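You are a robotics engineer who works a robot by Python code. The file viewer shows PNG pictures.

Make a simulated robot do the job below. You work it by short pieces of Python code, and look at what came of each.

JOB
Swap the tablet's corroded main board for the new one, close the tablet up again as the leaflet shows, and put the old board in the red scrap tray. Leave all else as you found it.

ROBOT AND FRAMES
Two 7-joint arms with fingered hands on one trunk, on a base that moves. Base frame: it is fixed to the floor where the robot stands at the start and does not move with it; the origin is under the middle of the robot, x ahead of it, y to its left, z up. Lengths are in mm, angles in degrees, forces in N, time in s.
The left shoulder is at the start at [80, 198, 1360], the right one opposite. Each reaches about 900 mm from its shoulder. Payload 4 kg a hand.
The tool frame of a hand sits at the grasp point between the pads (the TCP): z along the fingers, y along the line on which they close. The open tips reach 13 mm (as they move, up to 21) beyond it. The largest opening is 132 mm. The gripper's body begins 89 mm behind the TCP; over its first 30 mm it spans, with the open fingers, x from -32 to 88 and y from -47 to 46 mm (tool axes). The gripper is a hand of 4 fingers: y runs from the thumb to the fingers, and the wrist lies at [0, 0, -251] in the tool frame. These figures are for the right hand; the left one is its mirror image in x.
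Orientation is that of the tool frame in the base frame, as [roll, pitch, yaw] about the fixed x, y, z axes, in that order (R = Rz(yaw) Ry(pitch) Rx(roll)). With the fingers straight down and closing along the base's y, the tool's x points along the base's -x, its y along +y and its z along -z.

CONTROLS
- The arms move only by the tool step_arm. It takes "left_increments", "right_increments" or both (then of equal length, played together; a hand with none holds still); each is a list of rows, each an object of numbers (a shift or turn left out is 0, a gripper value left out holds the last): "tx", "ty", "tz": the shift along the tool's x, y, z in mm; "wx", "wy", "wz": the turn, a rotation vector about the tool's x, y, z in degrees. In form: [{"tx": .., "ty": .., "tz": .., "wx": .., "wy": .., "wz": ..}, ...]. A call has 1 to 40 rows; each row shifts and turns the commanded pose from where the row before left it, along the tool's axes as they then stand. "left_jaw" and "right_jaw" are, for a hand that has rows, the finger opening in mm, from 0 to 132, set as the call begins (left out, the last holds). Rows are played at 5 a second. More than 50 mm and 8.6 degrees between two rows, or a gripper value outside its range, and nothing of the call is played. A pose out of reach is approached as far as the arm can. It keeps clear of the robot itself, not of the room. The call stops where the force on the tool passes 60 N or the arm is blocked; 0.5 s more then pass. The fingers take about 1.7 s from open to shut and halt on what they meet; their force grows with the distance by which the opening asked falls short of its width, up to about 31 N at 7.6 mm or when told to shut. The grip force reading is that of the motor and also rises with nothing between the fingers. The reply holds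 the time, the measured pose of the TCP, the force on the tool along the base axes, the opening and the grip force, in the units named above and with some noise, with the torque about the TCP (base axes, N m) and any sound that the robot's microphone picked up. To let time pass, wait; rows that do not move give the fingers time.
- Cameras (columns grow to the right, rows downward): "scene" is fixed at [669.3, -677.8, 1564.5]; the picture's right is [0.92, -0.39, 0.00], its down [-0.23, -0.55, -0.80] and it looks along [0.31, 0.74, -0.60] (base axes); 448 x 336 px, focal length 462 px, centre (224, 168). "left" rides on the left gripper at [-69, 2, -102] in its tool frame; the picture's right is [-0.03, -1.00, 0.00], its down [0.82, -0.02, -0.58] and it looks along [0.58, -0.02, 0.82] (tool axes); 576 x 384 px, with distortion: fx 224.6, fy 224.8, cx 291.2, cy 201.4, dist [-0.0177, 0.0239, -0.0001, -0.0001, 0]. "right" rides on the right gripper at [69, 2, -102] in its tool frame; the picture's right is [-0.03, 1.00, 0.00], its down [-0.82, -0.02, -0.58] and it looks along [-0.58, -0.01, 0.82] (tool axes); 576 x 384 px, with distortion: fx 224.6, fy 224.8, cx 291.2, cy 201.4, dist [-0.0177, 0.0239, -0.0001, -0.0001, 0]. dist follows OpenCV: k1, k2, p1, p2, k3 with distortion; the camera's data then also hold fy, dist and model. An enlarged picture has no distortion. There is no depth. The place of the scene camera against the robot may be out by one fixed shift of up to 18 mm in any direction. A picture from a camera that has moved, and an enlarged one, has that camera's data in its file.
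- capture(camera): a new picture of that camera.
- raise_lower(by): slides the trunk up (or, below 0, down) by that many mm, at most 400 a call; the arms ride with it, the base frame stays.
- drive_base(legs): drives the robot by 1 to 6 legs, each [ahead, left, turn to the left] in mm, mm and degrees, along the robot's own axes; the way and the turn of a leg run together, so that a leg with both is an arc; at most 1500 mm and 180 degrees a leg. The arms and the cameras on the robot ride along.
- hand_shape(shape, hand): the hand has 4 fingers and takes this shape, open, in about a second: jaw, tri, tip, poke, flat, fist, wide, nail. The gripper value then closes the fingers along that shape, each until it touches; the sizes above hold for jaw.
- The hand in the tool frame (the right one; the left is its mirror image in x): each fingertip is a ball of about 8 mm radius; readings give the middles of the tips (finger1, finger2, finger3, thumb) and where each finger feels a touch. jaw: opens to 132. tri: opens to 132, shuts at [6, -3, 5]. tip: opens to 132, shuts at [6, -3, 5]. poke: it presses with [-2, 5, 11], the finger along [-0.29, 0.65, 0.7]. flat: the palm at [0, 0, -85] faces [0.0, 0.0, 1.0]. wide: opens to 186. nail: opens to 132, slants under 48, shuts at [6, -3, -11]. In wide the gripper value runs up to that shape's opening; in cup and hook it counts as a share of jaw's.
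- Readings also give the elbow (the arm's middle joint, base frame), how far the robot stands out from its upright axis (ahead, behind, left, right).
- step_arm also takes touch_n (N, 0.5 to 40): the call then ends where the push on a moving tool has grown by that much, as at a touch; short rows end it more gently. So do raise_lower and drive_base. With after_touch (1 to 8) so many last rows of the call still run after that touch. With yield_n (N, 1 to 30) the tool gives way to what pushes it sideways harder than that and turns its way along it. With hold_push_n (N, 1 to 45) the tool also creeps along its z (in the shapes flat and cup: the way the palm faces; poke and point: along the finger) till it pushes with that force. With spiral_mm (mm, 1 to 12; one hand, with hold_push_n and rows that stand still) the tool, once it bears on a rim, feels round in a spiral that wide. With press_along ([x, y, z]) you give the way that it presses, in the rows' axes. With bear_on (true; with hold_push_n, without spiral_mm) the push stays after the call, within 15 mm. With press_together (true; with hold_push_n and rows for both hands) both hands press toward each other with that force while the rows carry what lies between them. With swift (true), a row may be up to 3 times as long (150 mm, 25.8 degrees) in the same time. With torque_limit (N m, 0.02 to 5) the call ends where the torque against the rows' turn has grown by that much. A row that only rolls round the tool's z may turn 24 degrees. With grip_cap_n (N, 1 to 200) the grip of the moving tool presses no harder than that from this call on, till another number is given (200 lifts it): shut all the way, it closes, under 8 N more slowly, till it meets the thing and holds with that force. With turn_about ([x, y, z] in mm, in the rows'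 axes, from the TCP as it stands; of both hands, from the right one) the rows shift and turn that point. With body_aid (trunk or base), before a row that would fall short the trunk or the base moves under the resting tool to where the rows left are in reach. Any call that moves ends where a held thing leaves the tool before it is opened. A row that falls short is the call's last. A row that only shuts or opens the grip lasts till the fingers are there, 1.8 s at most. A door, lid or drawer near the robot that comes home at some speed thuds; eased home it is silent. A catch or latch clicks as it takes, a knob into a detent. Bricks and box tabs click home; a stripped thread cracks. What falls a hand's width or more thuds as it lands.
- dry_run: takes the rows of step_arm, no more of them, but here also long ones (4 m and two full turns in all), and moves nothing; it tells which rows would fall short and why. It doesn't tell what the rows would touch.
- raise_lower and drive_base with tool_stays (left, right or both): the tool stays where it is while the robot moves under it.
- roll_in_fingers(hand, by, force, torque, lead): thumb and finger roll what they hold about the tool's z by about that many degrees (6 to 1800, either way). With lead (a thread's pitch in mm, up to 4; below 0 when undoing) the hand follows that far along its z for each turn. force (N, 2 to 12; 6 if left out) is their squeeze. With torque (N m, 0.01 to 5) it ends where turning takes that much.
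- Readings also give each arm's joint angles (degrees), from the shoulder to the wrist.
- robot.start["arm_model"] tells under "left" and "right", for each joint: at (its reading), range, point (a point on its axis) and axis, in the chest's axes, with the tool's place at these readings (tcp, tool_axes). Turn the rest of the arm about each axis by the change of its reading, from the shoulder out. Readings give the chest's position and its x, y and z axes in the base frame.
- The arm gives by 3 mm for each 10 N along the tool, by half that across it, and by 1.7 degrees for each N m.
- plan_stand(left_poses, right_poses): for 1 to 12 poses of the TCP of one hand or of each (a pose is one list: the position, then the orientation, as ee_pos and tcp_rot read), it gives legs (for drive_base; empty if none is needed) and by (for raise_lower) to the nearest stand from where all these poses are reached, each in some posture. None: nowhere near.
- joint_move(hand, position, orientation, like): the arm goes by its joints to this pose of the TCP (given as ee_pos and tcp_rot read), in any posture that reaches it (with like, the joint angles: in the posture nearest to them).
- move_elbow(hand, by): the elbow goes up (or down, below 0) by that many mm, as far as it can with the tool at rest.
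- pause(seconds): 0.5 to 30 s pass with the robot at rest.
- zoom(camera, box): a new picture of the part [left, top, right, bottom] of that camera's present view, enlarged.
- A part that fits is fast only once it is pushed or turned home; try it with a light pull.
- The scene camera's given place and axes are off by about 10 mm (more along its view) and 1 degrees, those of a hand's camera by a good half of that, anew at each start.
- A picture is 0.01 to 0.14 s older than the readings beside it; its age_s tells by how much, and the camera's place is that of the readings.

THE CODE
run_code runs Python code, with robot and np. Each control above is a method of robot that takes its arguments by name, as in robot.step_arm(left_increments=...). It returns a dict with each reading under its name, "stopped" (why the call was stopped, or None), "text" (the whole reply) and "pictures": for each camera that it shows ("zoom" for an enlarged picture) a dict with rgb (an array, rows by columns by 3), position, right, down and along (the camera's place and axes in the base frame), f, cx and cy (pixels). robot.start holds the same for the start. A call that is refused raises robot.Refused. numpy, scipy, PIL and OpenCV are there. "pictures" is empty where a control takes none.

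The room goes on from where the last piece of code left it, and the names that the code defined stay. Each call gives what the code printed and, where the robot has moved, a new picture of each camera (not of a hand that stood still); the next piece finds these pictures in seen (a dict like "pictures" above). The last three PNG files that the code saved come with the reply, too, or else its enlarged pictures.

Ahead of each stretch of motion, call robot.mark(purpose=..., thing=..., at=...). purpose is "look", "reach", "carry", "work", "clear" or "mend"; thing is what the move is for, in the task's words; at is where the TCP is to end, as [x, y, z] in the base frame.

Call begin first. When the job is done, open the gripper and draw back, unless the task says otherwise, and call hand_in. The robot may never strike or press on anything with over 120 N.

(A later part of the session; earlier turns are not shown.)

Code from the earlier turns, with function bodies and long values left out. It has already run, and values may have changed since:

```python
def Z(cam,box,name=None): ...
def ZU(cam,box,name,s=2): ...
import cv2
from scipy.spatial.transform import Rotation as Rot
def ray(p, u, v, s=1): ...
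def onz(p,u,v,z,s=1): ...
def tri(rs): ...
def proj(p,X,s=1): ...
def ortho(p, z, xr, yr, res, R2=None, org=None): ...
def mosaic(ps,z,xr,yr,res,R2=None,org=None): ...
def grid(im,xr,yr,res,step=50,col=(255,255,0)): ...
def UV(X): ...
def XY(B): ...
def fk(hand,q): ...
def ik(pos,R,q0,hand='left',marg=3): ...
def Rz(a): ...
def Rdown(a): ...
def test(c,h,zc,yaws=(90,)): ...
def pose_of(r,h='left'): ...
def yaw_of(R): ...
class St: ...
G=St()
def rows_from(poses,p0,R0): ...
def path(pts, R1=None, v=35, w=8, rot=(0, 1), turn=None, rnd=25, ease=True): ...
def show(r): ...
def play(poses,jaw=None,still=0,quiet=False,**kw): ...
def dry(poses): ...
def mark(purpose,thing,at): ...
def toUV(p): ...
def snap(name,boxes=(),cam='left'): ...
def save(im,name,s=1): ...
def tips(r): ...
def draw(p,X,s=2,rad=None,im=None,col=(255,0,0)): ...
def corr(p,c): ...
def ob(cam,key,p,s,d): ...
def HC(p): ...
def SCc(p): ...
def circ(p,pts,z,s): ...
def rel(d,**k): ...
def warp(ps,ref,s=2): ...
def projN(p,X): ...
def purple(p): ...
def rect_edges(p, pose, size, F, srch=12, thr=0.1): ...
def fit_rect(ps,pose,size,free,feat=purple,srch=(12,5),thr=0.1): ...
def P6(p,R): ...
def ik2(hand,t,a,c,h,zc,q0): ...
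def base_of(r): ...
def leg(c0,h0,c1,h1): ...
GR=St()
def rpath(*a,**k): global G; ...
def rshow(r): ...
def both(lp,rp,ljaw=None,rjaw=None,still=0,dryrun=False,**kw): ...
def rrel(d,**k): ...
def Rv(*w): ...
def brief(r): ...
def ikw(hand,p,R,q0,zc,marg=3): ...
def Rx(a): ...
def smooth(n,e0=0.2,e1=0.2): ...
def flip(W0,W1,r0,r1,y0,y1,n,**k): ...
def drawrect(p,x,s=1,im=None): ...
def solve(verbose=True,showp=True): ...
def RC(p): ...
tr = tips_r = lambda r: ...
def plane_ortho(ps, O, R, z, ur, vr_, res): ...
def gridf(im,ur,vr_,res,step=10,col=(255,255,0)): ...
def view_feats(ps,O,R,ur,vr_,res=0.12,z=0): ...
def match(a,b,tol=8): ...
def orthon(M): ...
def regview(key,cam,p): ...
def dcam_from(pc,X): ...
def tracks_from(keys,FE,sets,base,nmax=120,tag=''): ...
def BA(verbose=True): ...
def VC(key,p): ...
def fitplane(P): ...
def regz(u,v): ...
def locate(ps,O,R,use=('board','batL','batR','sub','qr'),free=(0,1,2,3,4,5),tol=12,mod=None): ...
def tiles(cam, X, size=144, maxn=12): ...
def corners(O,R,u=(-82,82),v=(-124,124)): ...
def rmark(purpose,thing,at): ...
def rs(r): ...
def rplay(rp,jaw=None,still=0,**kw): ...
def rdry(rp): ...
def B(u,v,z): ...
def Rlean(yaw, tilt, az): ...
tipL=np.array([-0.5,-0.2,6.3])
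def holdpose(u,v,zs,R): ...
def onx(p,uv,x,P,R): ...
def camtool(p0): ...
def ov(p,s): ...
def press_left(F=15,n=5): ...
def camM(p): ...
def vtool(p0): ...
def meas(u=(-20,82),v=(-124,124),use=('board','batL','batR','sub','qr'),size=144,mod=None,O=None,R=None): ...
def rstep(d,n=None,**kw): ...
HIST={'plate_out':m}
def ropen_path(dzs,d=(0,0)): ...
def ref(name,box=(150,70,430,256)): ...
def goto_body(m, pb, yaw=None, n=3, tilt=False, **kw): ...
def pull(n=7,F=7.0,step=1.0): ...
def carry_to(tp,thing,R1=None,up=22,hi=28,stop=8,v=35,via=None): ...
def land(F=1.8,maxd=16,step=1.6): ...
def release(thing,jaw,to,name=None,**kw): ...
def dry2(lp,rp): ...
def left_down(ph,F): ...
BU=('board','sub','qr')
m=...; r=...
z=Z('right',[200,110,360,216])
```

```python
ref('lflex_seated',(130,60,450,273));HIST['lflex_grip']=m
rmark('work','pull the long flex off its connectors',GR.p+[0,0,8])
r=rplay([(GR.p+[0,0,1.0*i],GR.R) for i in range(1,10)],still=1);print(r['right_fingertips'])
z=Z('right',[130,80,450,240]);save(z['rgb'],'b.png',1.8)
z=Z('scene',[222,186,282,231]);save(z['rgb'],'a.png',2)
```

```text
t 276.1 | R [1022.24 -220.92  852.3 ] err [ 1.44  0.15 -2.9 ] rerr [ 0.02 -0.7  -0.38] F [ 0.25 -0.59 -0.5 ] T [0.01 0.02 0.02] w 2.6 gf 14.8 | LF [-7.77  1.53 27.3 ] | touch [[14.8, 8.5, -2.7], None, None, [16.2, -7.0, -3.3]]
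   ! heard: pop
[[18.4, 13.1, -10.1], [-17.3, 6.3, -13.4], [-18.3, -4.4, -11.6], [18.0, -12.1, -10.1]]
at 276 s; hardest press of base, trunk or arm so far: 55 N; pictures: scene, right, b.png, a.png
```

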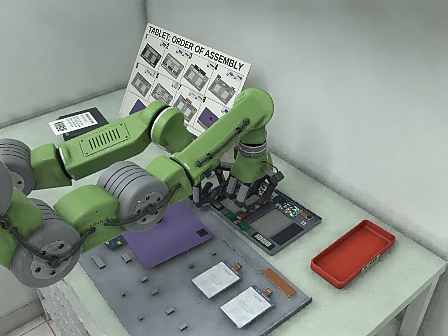

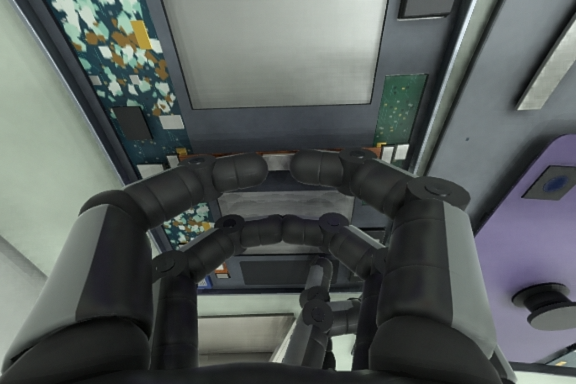

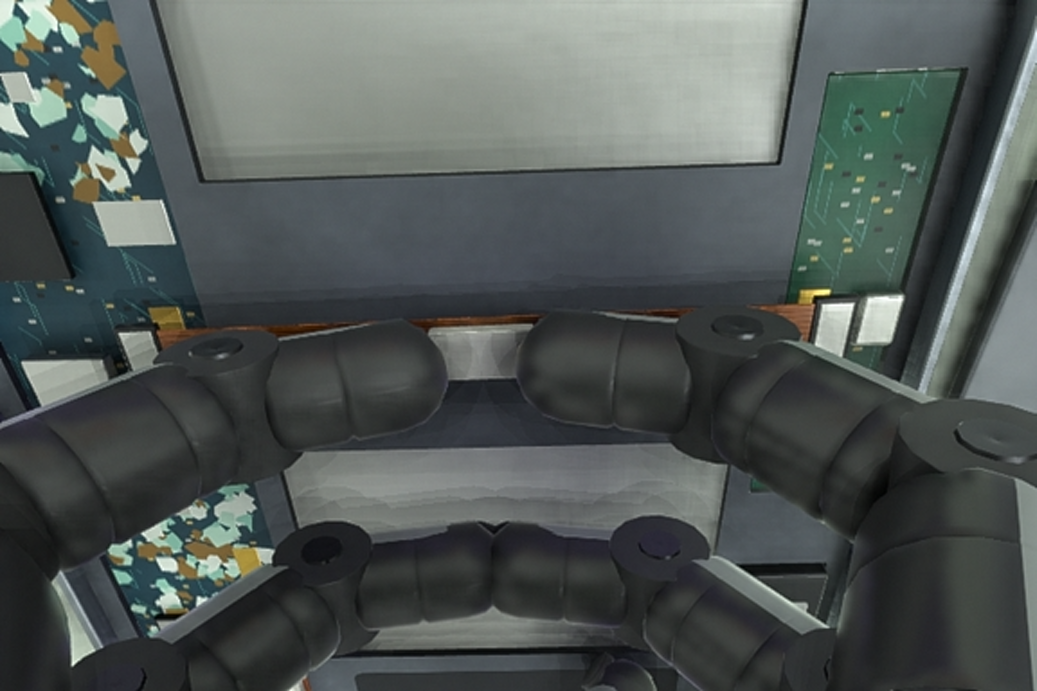

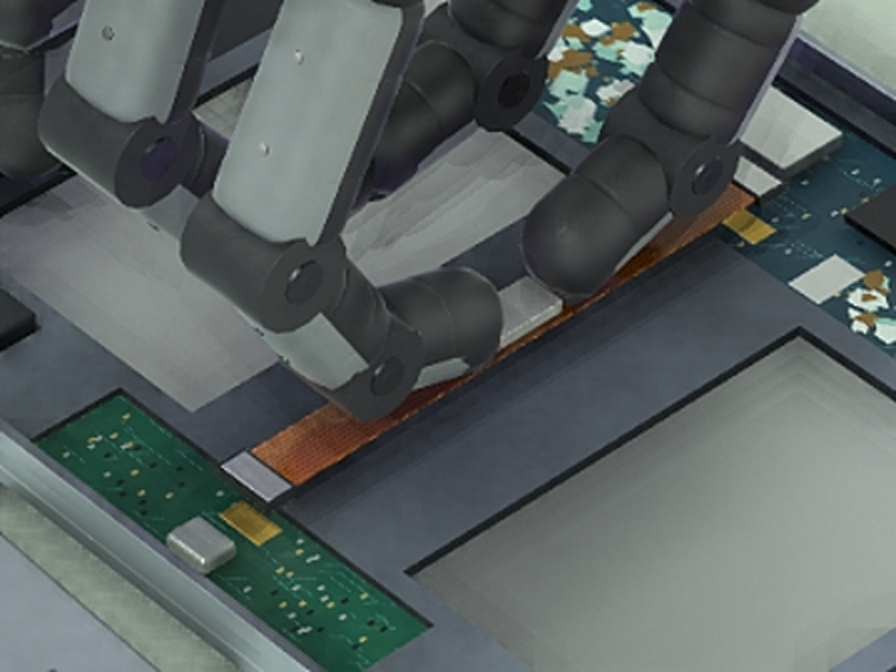

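```python
GR.p=GR.p+[0,0,-2]
Rf_=Rv(2,0.5,0)@Rdown(270.7)
r=carry_to([837,-268.5,850.4],'long flex to the parts mat',R1=Rf_,up=22,hi=28,stop=10)
def hand_ortho(zplane,ur,vr,res=0.12,size=144,step=10,name='b.png'):
    # top view in bench axes, centred on the TCP
    P,Rt=pose_of(G.last,'right');X=[[P[0]+a,P[1]+b,zplane] for a in ur for b in vr]
    full,ts=tiles('right',X,size=size);ps=[RC(t) for t in ts];P,Rt=vtool(ts[0])
    im,M=plane_ortho(ps,np.r_[P[:2],0],np.eye(3),zplane,ur,vr,res);save(gridf(im,ur,vr,res,step=step),name);print('tool',P,'yaw %.2f'%yaw_of(Rt));return ps,P,Rt
ps,P,Rt=hand_ortho(850.5,(-70,70),(-70,30))
```

```text
9 every row is in reach
t 278.3 | R [ 837.12 -266.92  858.8 ] err [ 0.12  1.58 -1.6 ] rerr [-0.2  -0.28 -0.  ] F [-0.71  0.82 -0.9 ] T [-0.01 -0.03 -0.02] w 2.6 gf 15.2 | LF [-7.42  2.06 25.8 ] | touch [[15.3, 8.2, -1.4], None, None, [15.2, -7.7, -3.4]]
tool [ 838.45 -268.14  859.13] yaw 270.54
at 278 s; hardest press of base, trunk or arm so far: 55 N; pictures: scene, right, b.png
```

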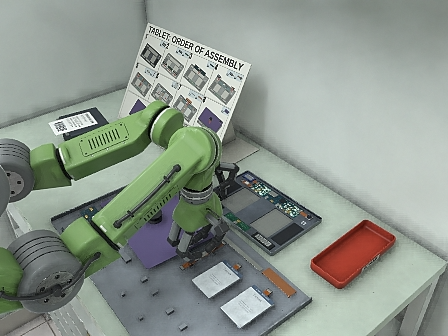

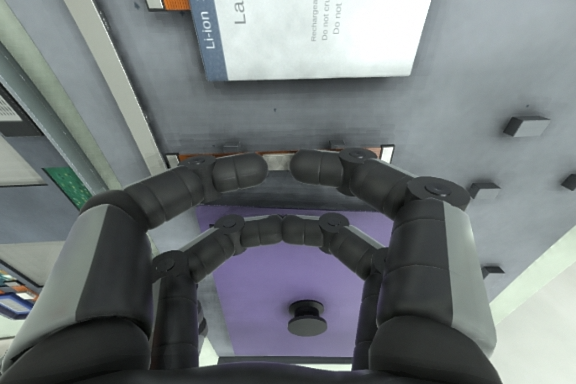

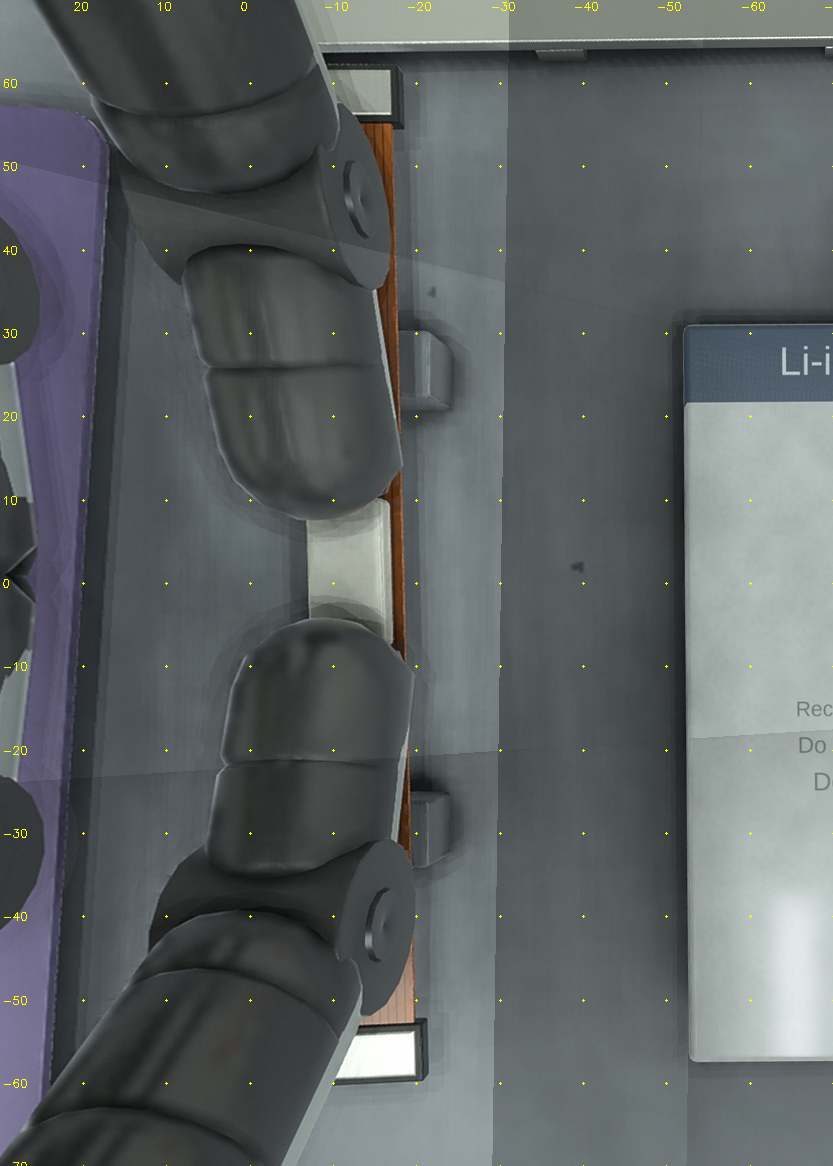

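```python
r=land(F=1.5,maxd=13,step=1.3)
if r['stopped'] and 'changed by as much' in r['stopped']:
    r=release('long flex',17,[12,4,34],'lflex')
    z=Z('scene',[160,225,250,292]);save(z['rgb'],'a.png',1.5)
```

```text
t 280.4 | R [ 838.24 -267.33  852.2 ] err [0. 0. 0.] rerr [-0.2  -0.28 -0.  ] F [-1.14  0.    0.1 ] T [0.   0.   0.01] w 3.2 gf 15.3 | LF [-7.05  2.27 27.  ] | touch [[21.1, 8.1, -2.5], None, None, [16.6, -8.5, -2.9]]
   ! stopped in row 8 (right hand): the force on the tool changed by as much as was asked; the commanded pose now lies on the row's line, as far along as the tool got
[[18.4, 13.1, -10.1], [-17.3, 6.3, -13.4], [-18.3, -4.4, -11.6], [18.5, -13.1, -10.2]]
t 283.1 | R [ 848.91 -262.2   885.4 ] err [-1.34  1.14 -0.8 ] rerr [-0.2  -0.48 -0.11] F [ 0.95  0.05 -0.7 ] T [ 0.01 -0.01 -0.01] w 16.6 gf 0.0 | LF [-5.42  3.27 27.5 ] | touch None
at 283 s; hardest press of base, trunk or arm so far: 55 N; pictures: scene, right, a.png
```

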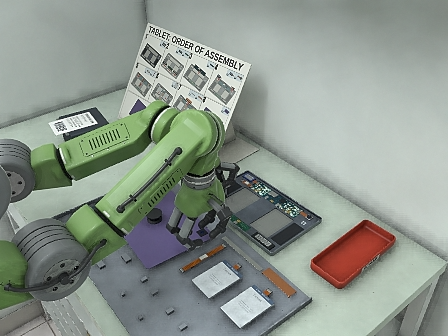

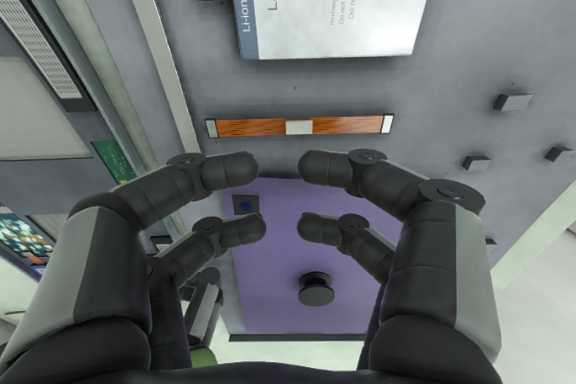

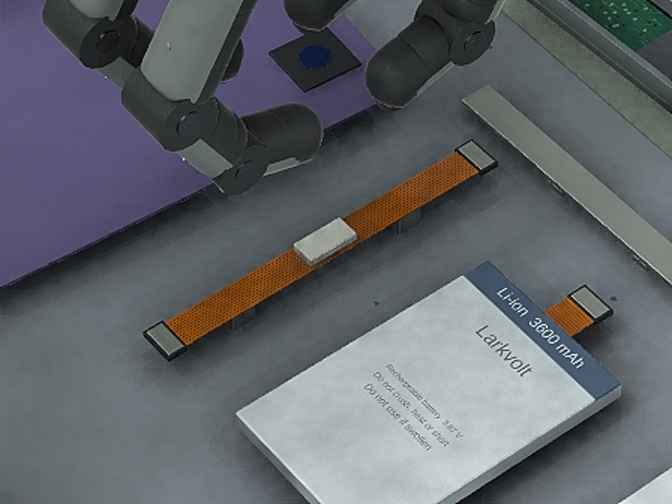

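```python
for k,v in HIST.items():
    if 'ps' in v: print(k,v['R'].T@(v['ps'][0]['position']-v['O']),len(v['ps']))
def strip_of(keys,z,ur,vr,res=0.08,step=5):
    ims=[]
    for k in keys:
        v=HIST[k];im,M=plane_ortho(v['ps'],v['O'],v['R'],z,ur,vr,res);im=gridf(im,ur,vr,res,step=step)
        cv2.putText(im,k,(30,30),0,0.6,(255,255,255),2);ims.append(im)
    return ims
ims=strip_of(['plate_out','strip_hover','both_batts','batR_hover'],2.0,(50,86),(-125,-60))
save(np.vstack([np.hstack(ims[:2]),np.hstack(ims[2:])]),'a.png')
ims=strip_of(['plate_out','strip_hover'],2.0,(33,86),(58,125))
save(np.hstack(ims),'b.png')
z=Z('scene',[290,200,326,227]);save(z['rgb'],'c.png',2.2)
```

```text
plate_out [ 13.3    7.65 124.99] 10
strip_hover [ 37.09 -68.05 117.78] 8
strip_grip [ 37.04 -65.13 102.89] 12
both_batts [-108.7  -140.68  151.86] 6
batR_hover [ -15.51 -118.91  130.66] 9
batR_grip [ -15.42 -118.2   119.65] 9
batL_hover [-16.22 -16.4  131.22] 12
batL_grip [-15.51 -15.74 119.09] 15
lflex_hover [-10.49 -51.9  117.23] 16
lflex_grip [-14.66 -49.15 103.33] 15
at 283 s; hardest press of base, trunk or arm so far: 55 N; pictures: a.png, b.png, c.png
```

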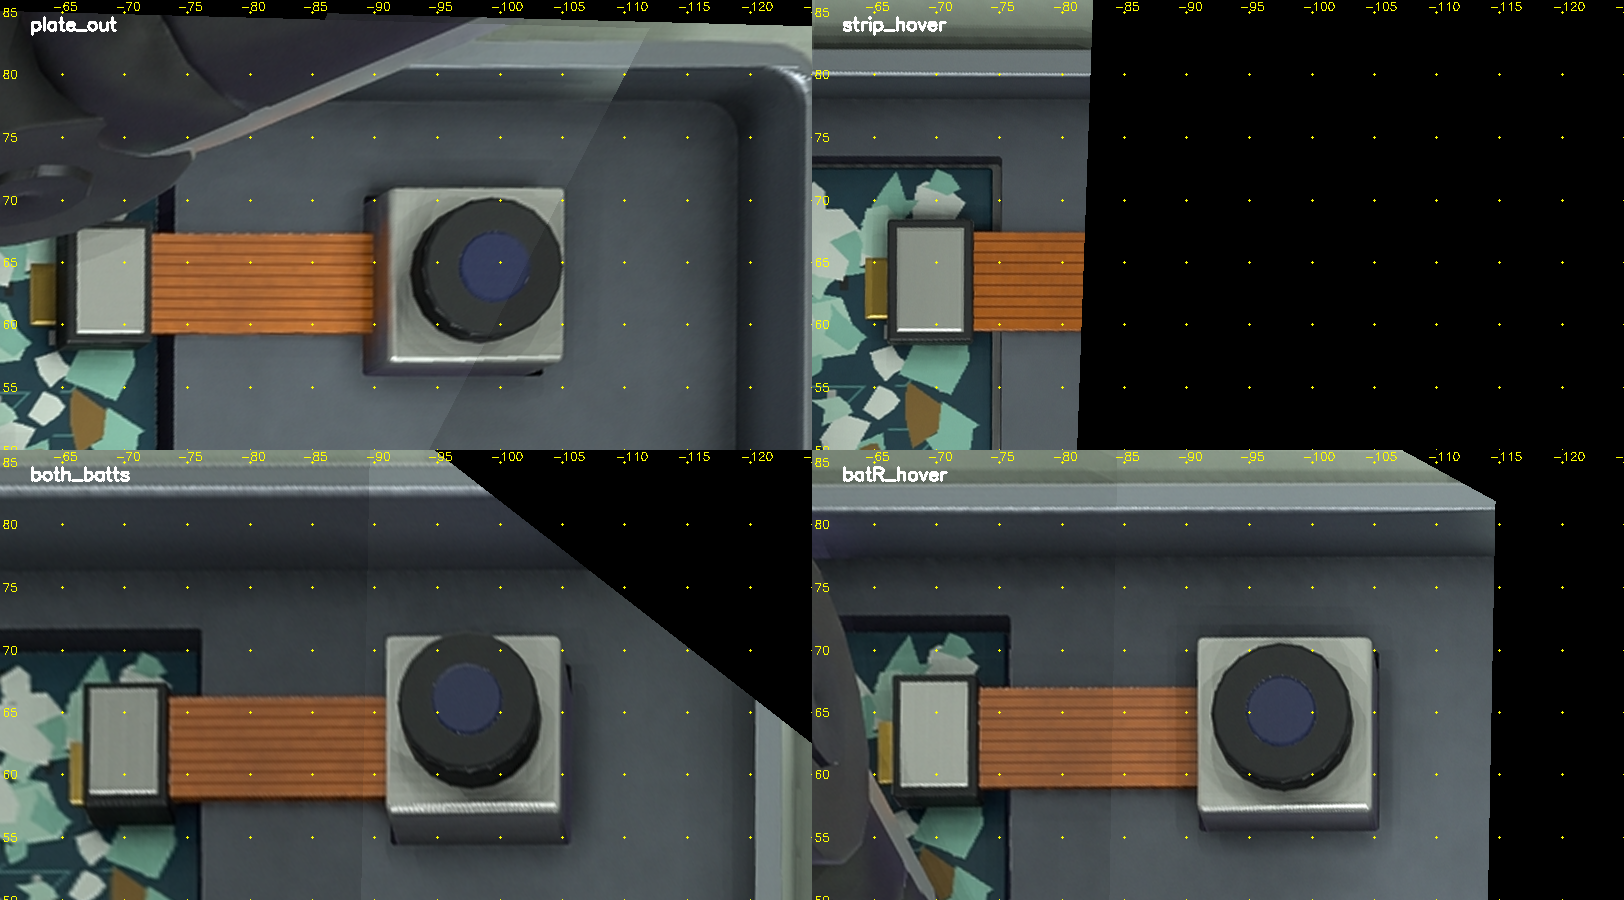

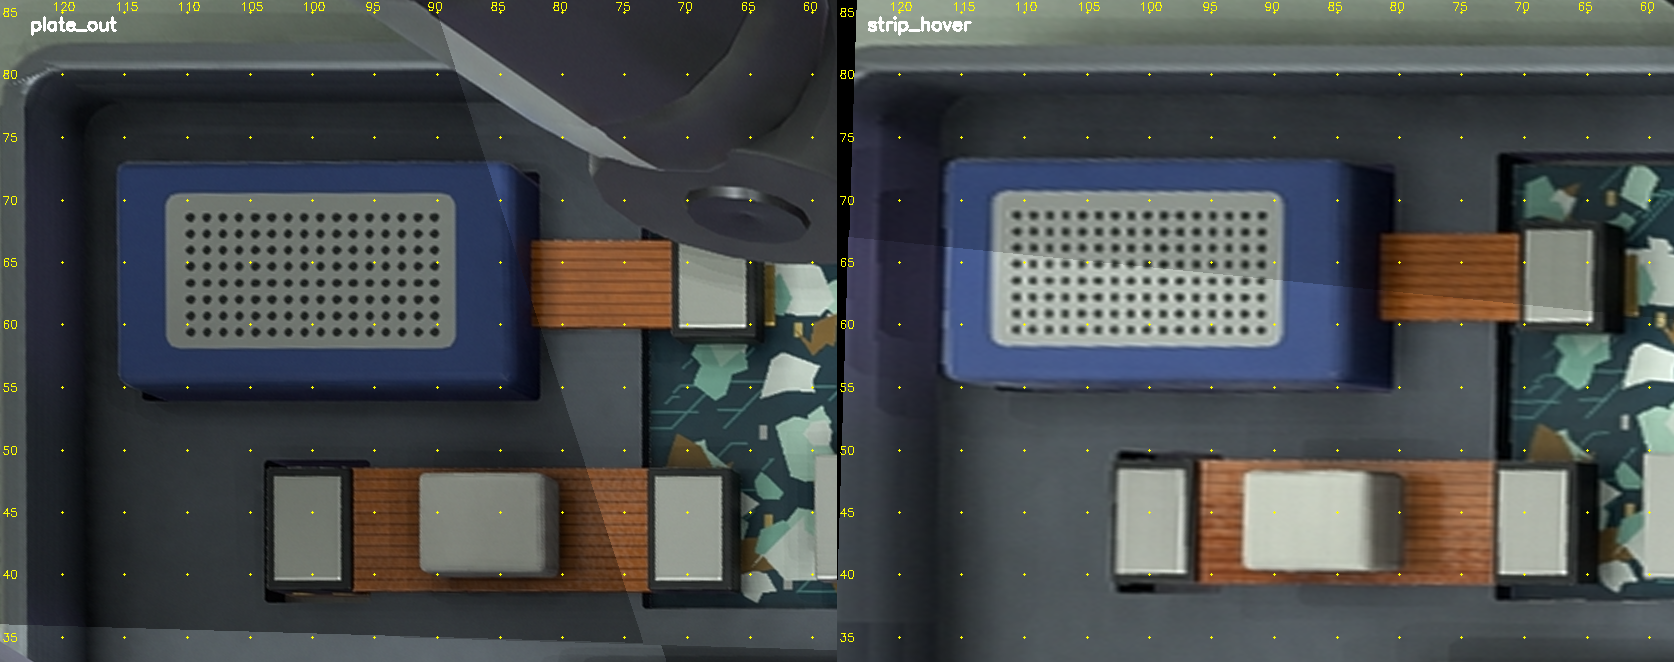

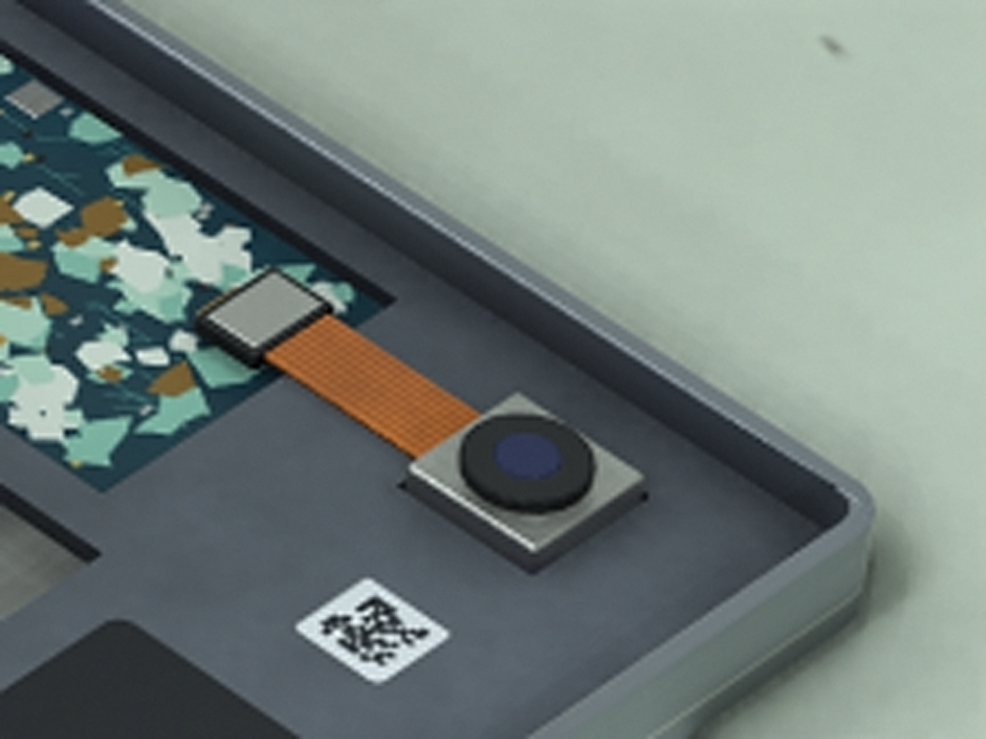

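```python
Ob=np.array([1030.5,-238.2,845.6]);Rb=Rz(2.45)
Rs=Rv(0,0.3,0)@Rdown(272.9)
psf=B(43.7,67.4,-0.8)
rp=rpath([psf+[-70,-45,48],psf+[0,0,28],psf+[0,0,10]],R1=Rs,v=35,rnd=25)
if rdry(rp+[(psf,Rs)]):
    rmark('reach','short flex cable',psf)
    r=rplay(rp,jaw=8,still=1);print(r['right_fingertips'])
    m=meas(u=(-70,82),v=(-20,124),use=BU);HIST['sflex_hover']=m
    ur,vr=(10,86),(-20,125);im,M=plane_ortho(m['ps'],m['O'],m['R'],1.0,ur,vr,0.11);save(gridf(im,ur,vr,0.11),'b.png')
    z=Z('scene',[205,150,285,210]);save(z['rgb'],'a.png',2)
```

```text
11 every row is in reach
t 285.9 | R [1067.66 -181.    865.9 ] err [ -3.62 -12.01  11.1 ] rerr [ 2.5  -0.09  3.89] F [-25.52 -38.89  20.3 ] T [1.6  0.21 2.42] w 13.4 gf 0.1 | LF [16.91 26.55 24.5 ] | touch [None, [-23.7, 50.2, -29.9], None, None]
[[18.2, 11.3, -10.7], [-17.5, 25.0, -7.9], [-17.8, -12.8, -11.3], [18.3, -12.2, -10.8]]
locate n 40 inl 37 med 0.05 [1036.97 -230.18  845.45] [-0.38 -0.42  2.14]
tool in body [31.96 48.47 21.01] yaw 274.63 tilt [-0.56  2.76] spread [0. 0. 0.]
at 286 s; hardest press of base, trunk or arm so far: 55 N; pictures: scene, right, left, b.png, a.png
```

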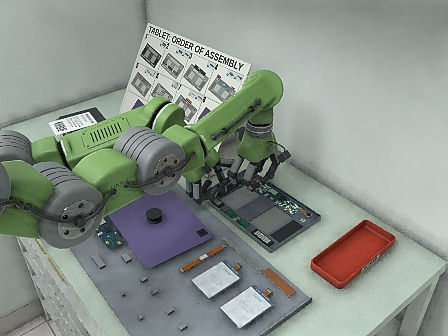

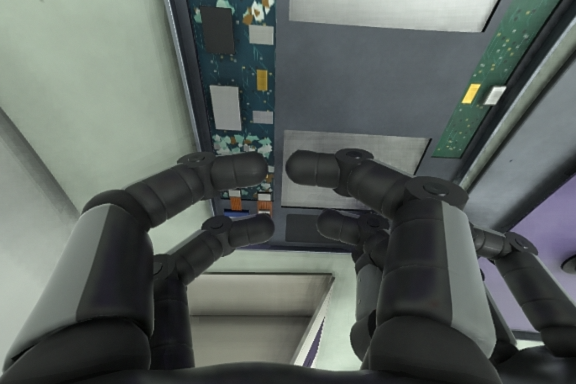

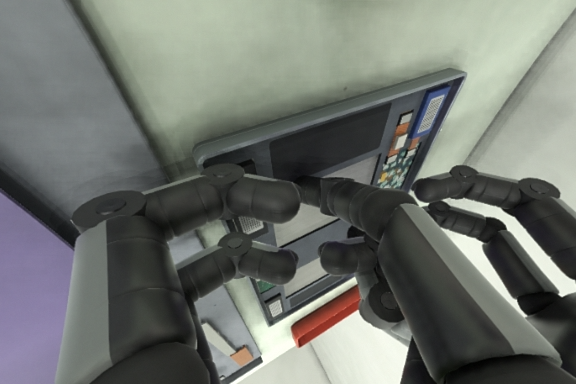

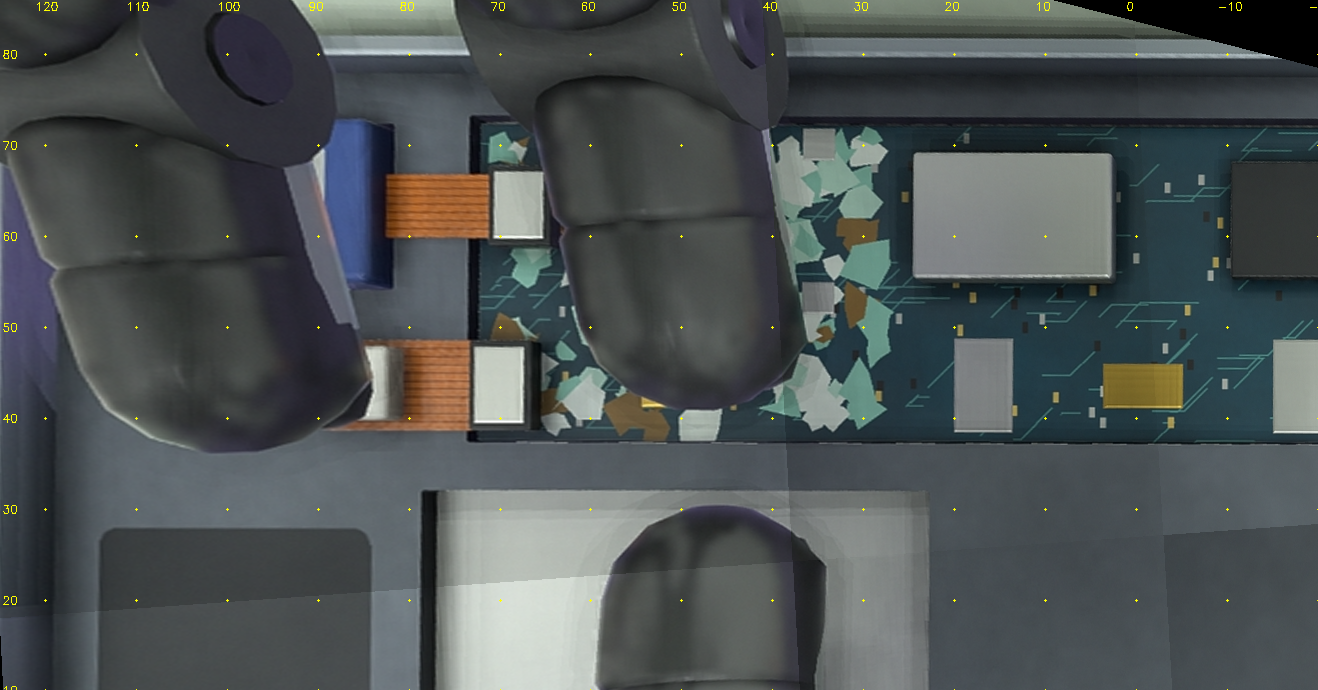

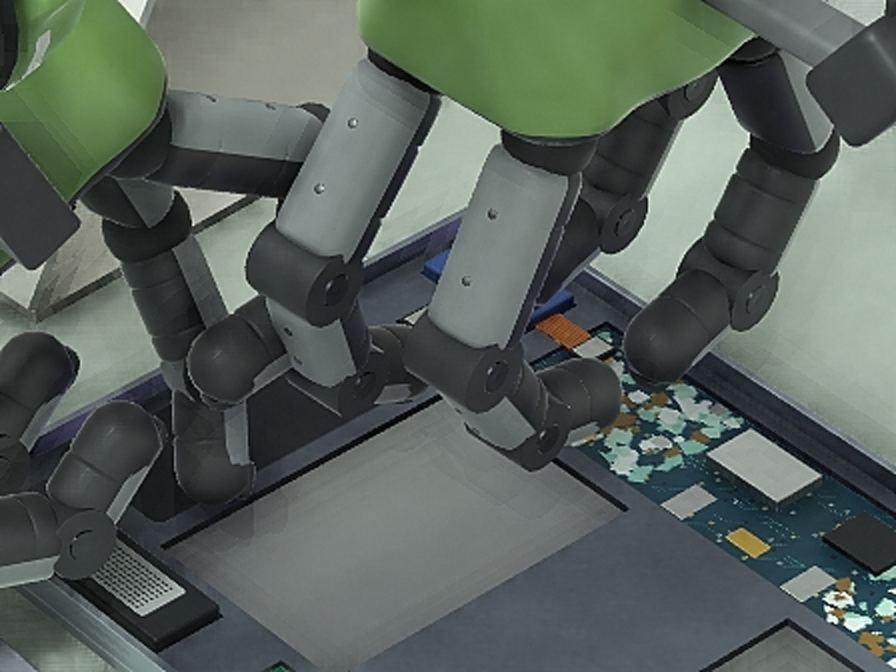

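```python
rmark('mend','part the two hands',GR.p+[-5,-42,22])
r=rplay([(GR.p+np.array(d,float),GR.R) for d in ([-2,-8,7],[-4,-18,13],[-5,-30,18],[-5,-42,22])],still=1)
print(r['right_fingertips'],r['left_fingertips'],r.get('left_touch'));print(pose_of(r)[0],[l for l in r['text'].split('\n') if 'hardest' in l or 'still' in l])
m=meas(u=(-82,82),v=(-60,124),use=BU);HIST['sflex_back']=m
z=Z('scene',[180,140,300,230]);save(z['rgb'],'a.png',2)
save(robot.capture(camera='right')['pictures']['right']['rgb'],'b.png',2)
```

```text
t 288.2 | R [1065.23 -210.73  876.8 ] err [-1.05  0.26 -0.  ] rerr [-0.19 -0.51 -0.2 ] F [-0.46  0.23 -0.4 ] T [-0.03  0.03 -0.01] w 8.5 gf 0.1 | LF [ 3.98  6.89 23.2 ] | touch None
[[18.2, 11.3, -10.7], [-17.5, 11.5, -10.8], [-17.8, -12.8, -11.3], [18.3, -12.2, -10.8]] [[-17.9, 10.9, -32.4], [17.7, 10.8, -32.6], [17.7, -11.3, -32.6], [0.3, -0.2, 3.9]] [None, None, None, [1.3, -0.1, 14.2]]
[ 996.82 -151.29  856.3 ] ['left_still pressing with: 26', 'hardest press of base, trunk or arm so far: 55 N']
locate n 269 inl 240 med 0.10 [1035.62 -236.01  846.04] [-0.5  -0.69  2.18]
tool in body [31.39 22.5  31.44] yaw 270.46 tilt [-0.42  0.29] spread [0. 0. 0.]
at 288 s; hardest press of base, trunk or arm so far: 55 N; pictures: scene, right, left, a.png, b.png
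```

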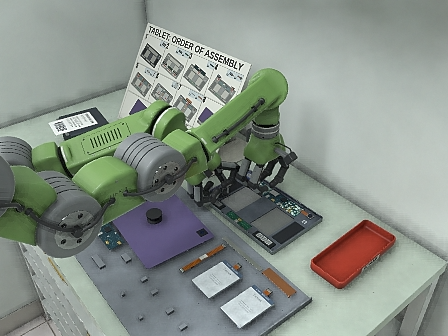

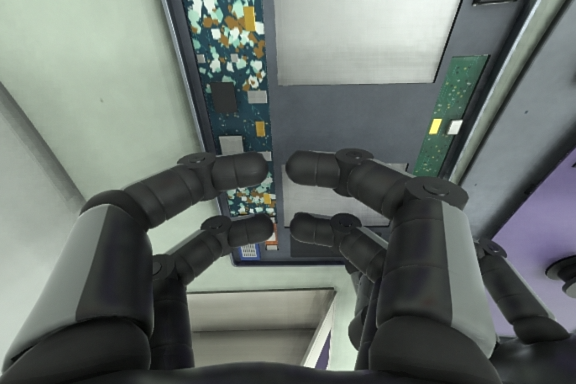

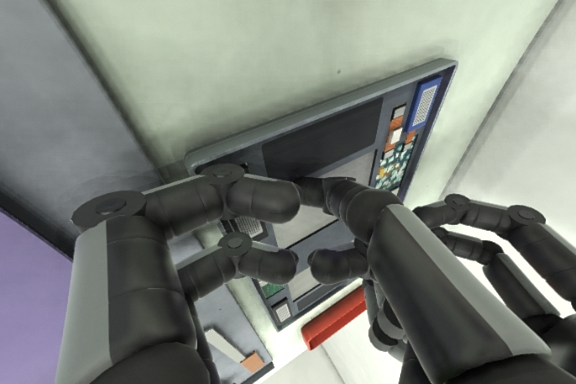

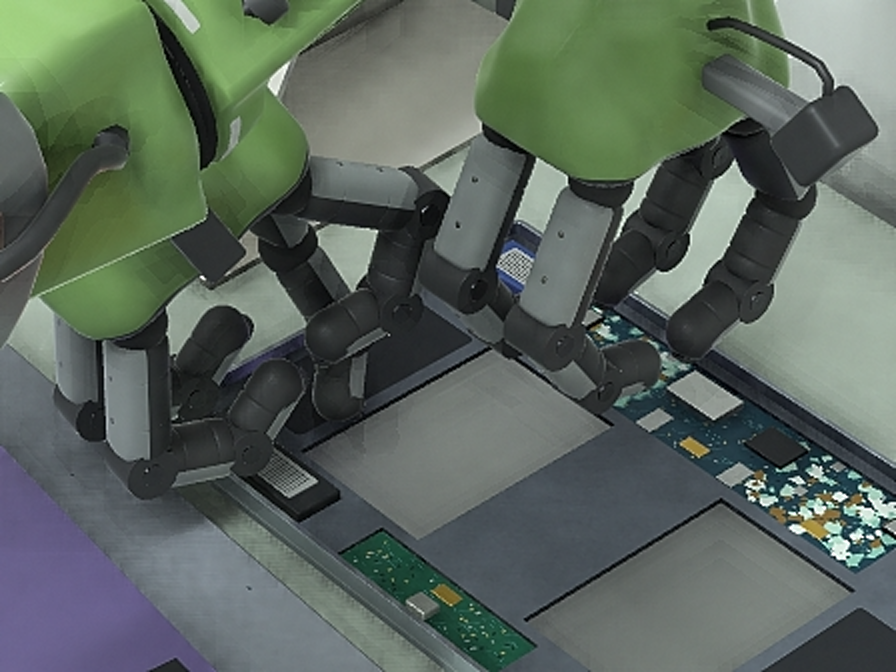

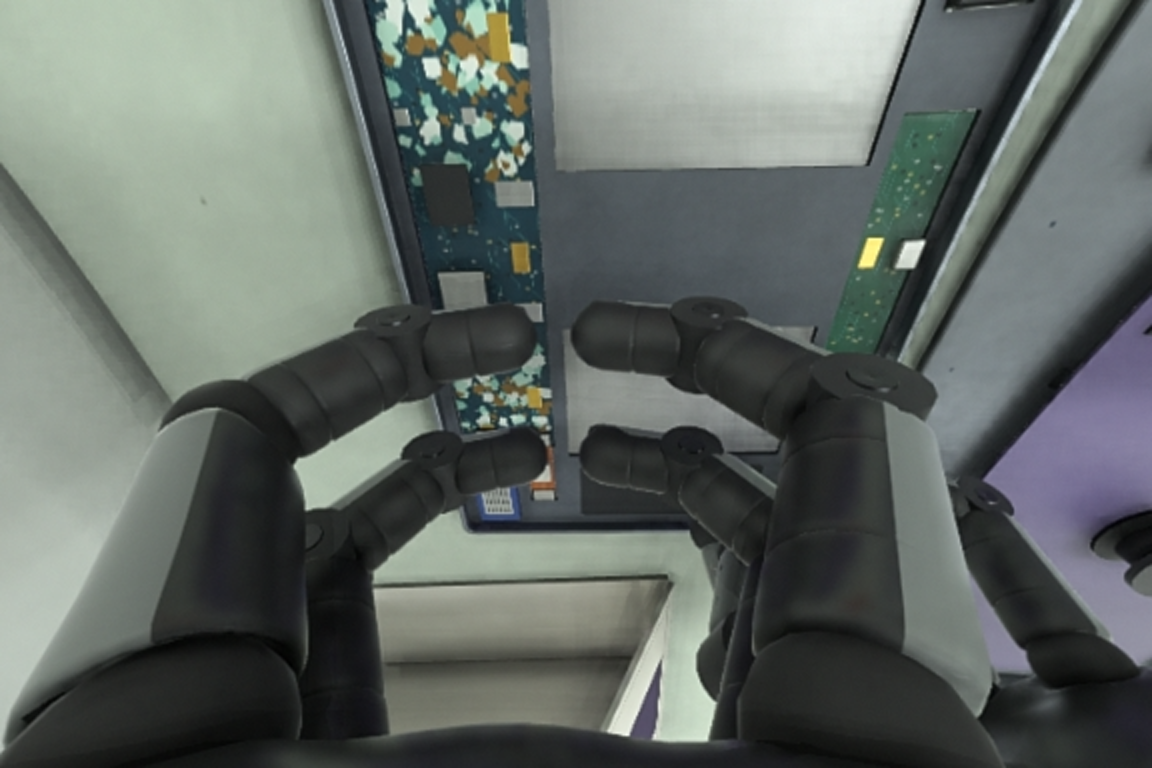

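```python
def seg(a,b,ra,rb,n=5): return [(np.array(a,float)*(1-t)+np.array(b,float)*t,ra*(1-t)+rb*t) for t in np.linspace(0,1,n)]
def hand_balls(shape,w,left=False):
    S=[]
    if shape=='poke':
        for x,s in ((-18,1),(18,1),(18,-1)):
            ch=[(x,s*11,-32.5),(x,s*30,-28),(x,s*56,-50),(x,s*38,-95)];rr=[8.5,11.5,14,13]
            for i in range(3): S+=seg(ch[i],ch[i+1],rr[i],rr[i+1])
        ch=[(0,0,6),(-6,-14,-9),(-16,-40,-40),(-18,-38,-95)];rr=[9,11.5,14,14]
        for i in range(3): S+=seg(ch[i],ch[i+1],rr[i],rr[i+1])
    else:
        for x in (-18,18):
            for s in (1,-1):
                h=w/2+8
                if shape=='nail' and w<50: ch=[(x,s*h,-11.3),(x,s*(h+20.5),-19.5),(x,s*(49+0.3*w),-51.5),(x,s*38,-95)]
                else: ch=[(x,s*h,5),(x,s*(h+14),-13),(x,s*(42+0.3*w),-44),(x,s*38,-95)]
                rr=[8.5,11.5,14,13]
                for i in range(3): S+=seg(ch[i],ch[i+1],rr[i],rr[i+1])
    m_=-1 if left else 1
    for z in (-108,-130,-155,-180):
        for x in (-10,12,28):
            for y in (-25,0,25): S.append((np.array([m_*x,y,z],float),24))
    S.append((np.array([m_*72,2,-110.]),24));S.append((np.array([m_*50,2,-125.]),16))
    return np.array([s[0] for s in S]),np.array([s[1] for s in S])
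def clear(lpose,rposes,shape,w):
    A,ra=hand_balls('poke',0,True);A=A@lpose[1].T+lpose[0];Bb,rb=hand_balls(shape,w);out=[]
    for p,R in rposes:
        Q=Bb@R.T+p;D=np.linalg.norm(A[:,None]-Q[None],axis=2)-ra[:,None]-rb[None];out.append(D.min())
    return np.round(out,0)
Ob=np.array([1035.6,-236.0,845.6]);Rb=Rz(2.25)
lnow=pose_of(r);print('tip now',Rb.T@(lnow[0]+lnow[1]@tipL-Ob),'now',clear(lnow,[pose_of(r,'right')],'nail',8))
print('at the collision',clear(pose_of(G.log[-2]),[pose_of(G.log[-2],'right')],'nail',8))
Rs=Rv(0,0.3,0)@Rdown(272.7)
psf=B(43.7,67.4,-0.8);psp=B(63.7,81,11.3)
for uu,vv,tilt,az in [(-43,89,29,-20),(-50,89,34,-20),(-50,95,34,-20),(-50,105,34,-24),(-50,70,34,-15),(-66,42,30,-20),(-66,90,30,-20)]:
    R=Rlean(262,tilt,az);p=holdpose(uu,vv,0,R)+[2,0,-2];R=Rv(0,-1.6,0)@R
    print(uu,vv,tilt,clear((p,R),[(psf+[0,0,z],Rs) for z in (0,10,20,30)],'nail',8),clear((p,R),[(psp+[0,0,z],Rs) for z in (0,10,20,30)],'jaw',8))
```

```text
tip now [-32.15  85.45   5.34] now [2.]
at the collision [-10.]
-43 89 29 [ 0. -2. -5. -8.] [19. 18. 18. 17.]
-50 89 34 [11.  9.  6.  3.] [30. 30. 30. 30.]
-50 95 34 [11.  8.  5.  2.] [32. 31. 31. 30.]
-50 105 34 [11.  9.  6.  2.] [31. 30. 28. 27.]
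-50 70 34 [5. 3. 3. 3.] [32. 31. 31. 30.]
-66 42 30 [18. 16. 16. 18.] [42. 41. 42. 44.]
-66 90 30 [22. 19. 16. 13.] [42. 42. 41. 41.]
at 288 s; hardest press of base, trunk or arm so far: 55 N; pictures: none, as the robot has not moved
```

```python
RL4=Rlean(262,32,-20);ph4=holdpose(-52,92,0,RL4)
Rd=Rv(0,-1.6,0)@RL4;pd=ph4+[2,0,-2]
print(clear((pd,Rd),[(psf+[0,0,z],Rs) for z in (0,10,20,30)],'nail',8))
A,ra=hand_balls('poke',0,True);A=A@Rd.T+pd
k=(A[:,0]-ra<921);print('low over cover',(A[k,2]-ra[k]).min());k=(A[:,0]<965)&(A[:,0]>945);print('low over rim',(A[k,2]-ra[k]).min())
G.p=lnow[0].copy()
rmark('mend','steady the tablet from further back',ph4)
lp=[(G.p+[0,0,z],G.R) for z in (4,9,15,22,30,37,42)]
r=play(lp,still=1);print(r.get('left_touch'))
G.p=pose_of(r)[0]
```

```text
[11.  8.  5.  2.]
low over cover 851.9641629258391
low over rim 855.3487538823625
t 290.0 stop: None | pos [ 990.36 -152.51  879.5 ] err [ -6.46  -1.22 -18.8 ] yaw 260.6 rerr [-0.05 -0.23  0.09] | F [-0.18 -0.26  0.5 ] T [-0.01 -0.02  0.01] | w 0.0 gf 0.0
    left joints allow a turn about the tool's z of: [150.0, -190.0]
    hardest press of base, trunk or arm so far: 55 N
    stops so far: 3
None
at 290 s; hardest press of base, trunk or arm so far: 55 N; pictures: scene, left
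```

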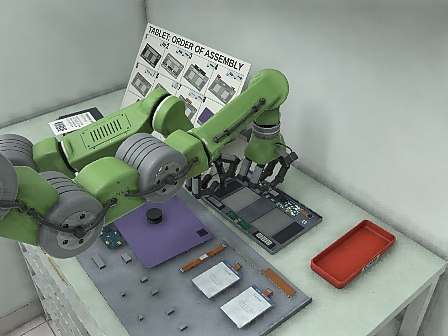

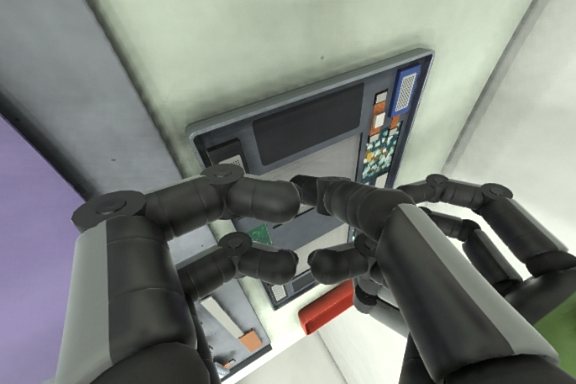

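```python
m=meas(u=(-82,82),v=(-60,124),use=BU)
Ob=np.r_[m['O'][:2],845.6];Rb=Rz(Rot.from_matrix(m['R']).as_rotvec(degrees=True)[2])
RL4=Rlean(262,30.5,-20);ph4=holdpose(-52,92,0,RL4)+[-1.5,0,0]
lp=path([ph4+[0,0,16],ph4+[0,0,4]],R1=RL4,v=8,w=2,rnd=8)
robot.mark(purpose='work',thing='hold the tablet down',at=[float(x) for x in XY(ph4)])
r=play(lp,still=1)
p_,R_=pose_of(r);print('tip',Rb.T@(p_+R_@tipL-Ob))
r=press_left(24,n=8)
p_,R_=pose_of(r);print('tip',Rb.T@(p_+R_@tipL-Ob))
m=meas(u=(-82,82),v=(-60,124),use=BU)
z=Z('scene',[150,150,270,240]);save(z['rgb'],'a.png',2)
```

```text
locate n 272 inl 241 med 0.15 [1034.35 -236.84  846.78] [-0.58 -0.42  2.34]
tool in body [33.17 22.19 30.53] yaw 270.33 tilt [-0.34  0.35] spread [0. 0. 0.]
t 291.4 stop: None | pos [ 973.02 -146.56  861.9 ] err [-0.84 -0.13 -1.58] yaw 260.4 rerr [-0.    0.25 -0.  ] | F [-0.28 -0.65  0.7 ] T [ 0.01 -0.    0.01] | w 0.0 gf 0.1
    left joints allow a turn about the tool's z of: [150.0, -190.0]
    hardest press of base, trunk or arm so far: 55 N
    stops so far: 3
tip [-54.37  91.96  10.9 ]
t 293.5 stop: None | pos [ 975.02 -145.35  858.3 ] err [0. 0. 0.] yaw 260.2 rerr [-0.45 -1.18 -0.04] | F [-4.74  2.35 26.4 ] T [ 0.   -0.1   0.02] | w 0.0 gf 0.1
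    left_mean force: [-3.57, 0.65, 17.18]
    left_still pressing with: 24
    left_touch: [-, -, -, [-1.1, 1.7, 14.4]]
    left joints allow a turn about the tool's z of: [150.0, -180.0]
    hardest press of base, trunk or arm so far: 55 N
    stops so far: 3
tip [-52.19  93.04   7.39]
locate n 301 inl 260 med 0.12 [1034.05 -237.22  845.83] [-0.45 -0.6   2.41]
tool in body [30.8  22.83 32.04] yaw 270.35 tilt [-0.37  0.29] spread [0. 0. 0.]
at 294 s; hardest press of base, trunk or arm so far: 55 N; pictures: scene, left, a.png
```

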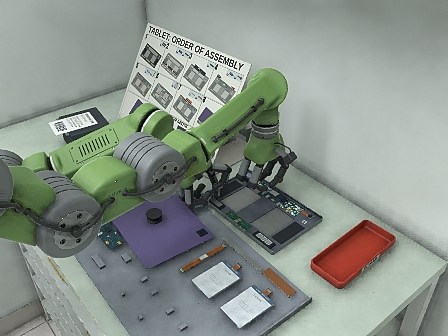

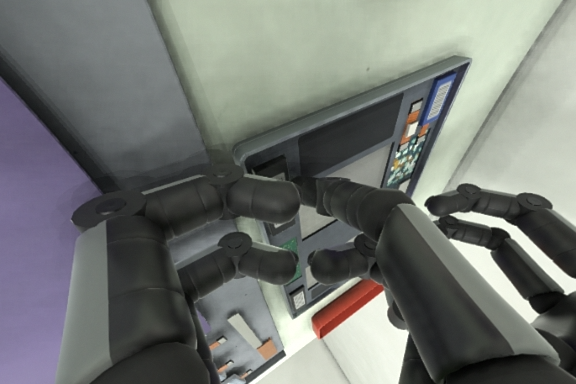

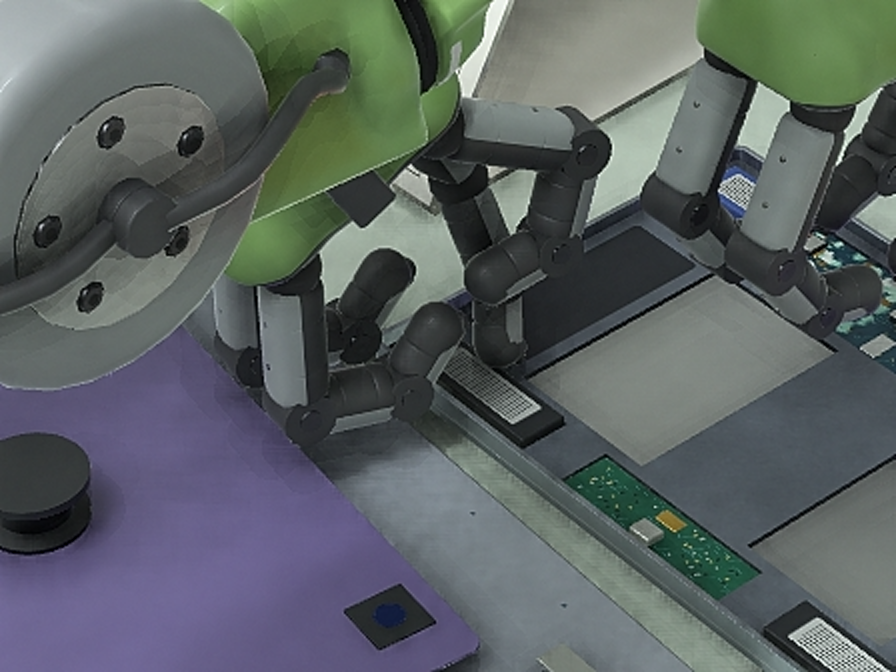

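```python
Ob=np.r_[m['O'][:2],845.6];Rb=Rz(2.4)
d=lambda q: GR.p+m['R']@(np.array(q,float)-m['pb'])
rp=rpath([d([44,40,15]),d([43.7,67.4,11]),d([43.7,67.4,7])],R1=Rz(-0.3)@GR.R,v=6,rnd=10)
print(clear(pose_of(r),rp,'nail',8))
rmark('reach','short flex cable',B(43.7,67.4,-0.8))
r=rplay(rp,still=1,touch_n=5);print(r['right_fingertips'])
m=meas(u=(-70,82),v=(-20,124),use=BU);HIST['sflex_hover']=m
ur,vr=(10,86),(-20,125);im,M=plane_ortho(m['ps'],m['O'],m['R'],1.0,ur,vr,0.11);save(gridf(im,ur,vr,0.11),'b.png')
z=Z('scene',[205,150,285,210]);save(z['rgb'],'a.png',2)
```

```text
[13. 13. 12. 12. 12. 12. 11. 10.  9.  9. 10. 11. 12.]
t 297.8 | R [1078.46 -165.63  852.7 ] err [0.89 0.49 1.16] rerr [-0.19 -0.61 -0.3 ] F [-0.18 -0.26  0.3 ] T [0.   0.04 0.  ] w 8.5 gf 0.0 | LF [-1.72  0.89 23.9 ] | touch None
[[18.2, 11.3, -10.7], [-17.5, 11.5, -10.8], [-17.8, -12.8, -11.3], [18.3, -12.2, -10.8]]
locate n 37 inl 35 med 0.05 [1034.71 -236.45  846.33] [-0.22 -0.25  2.28]
tool in body [45.63 68.37  7.6 ] yaw 269.87 tilt [0.02 0.01] spread [0. 0. 0.]
at 298 s; hardest press of base, trunk or arm so far: 55 N; pictures: scene, right, b.png, a.png
```

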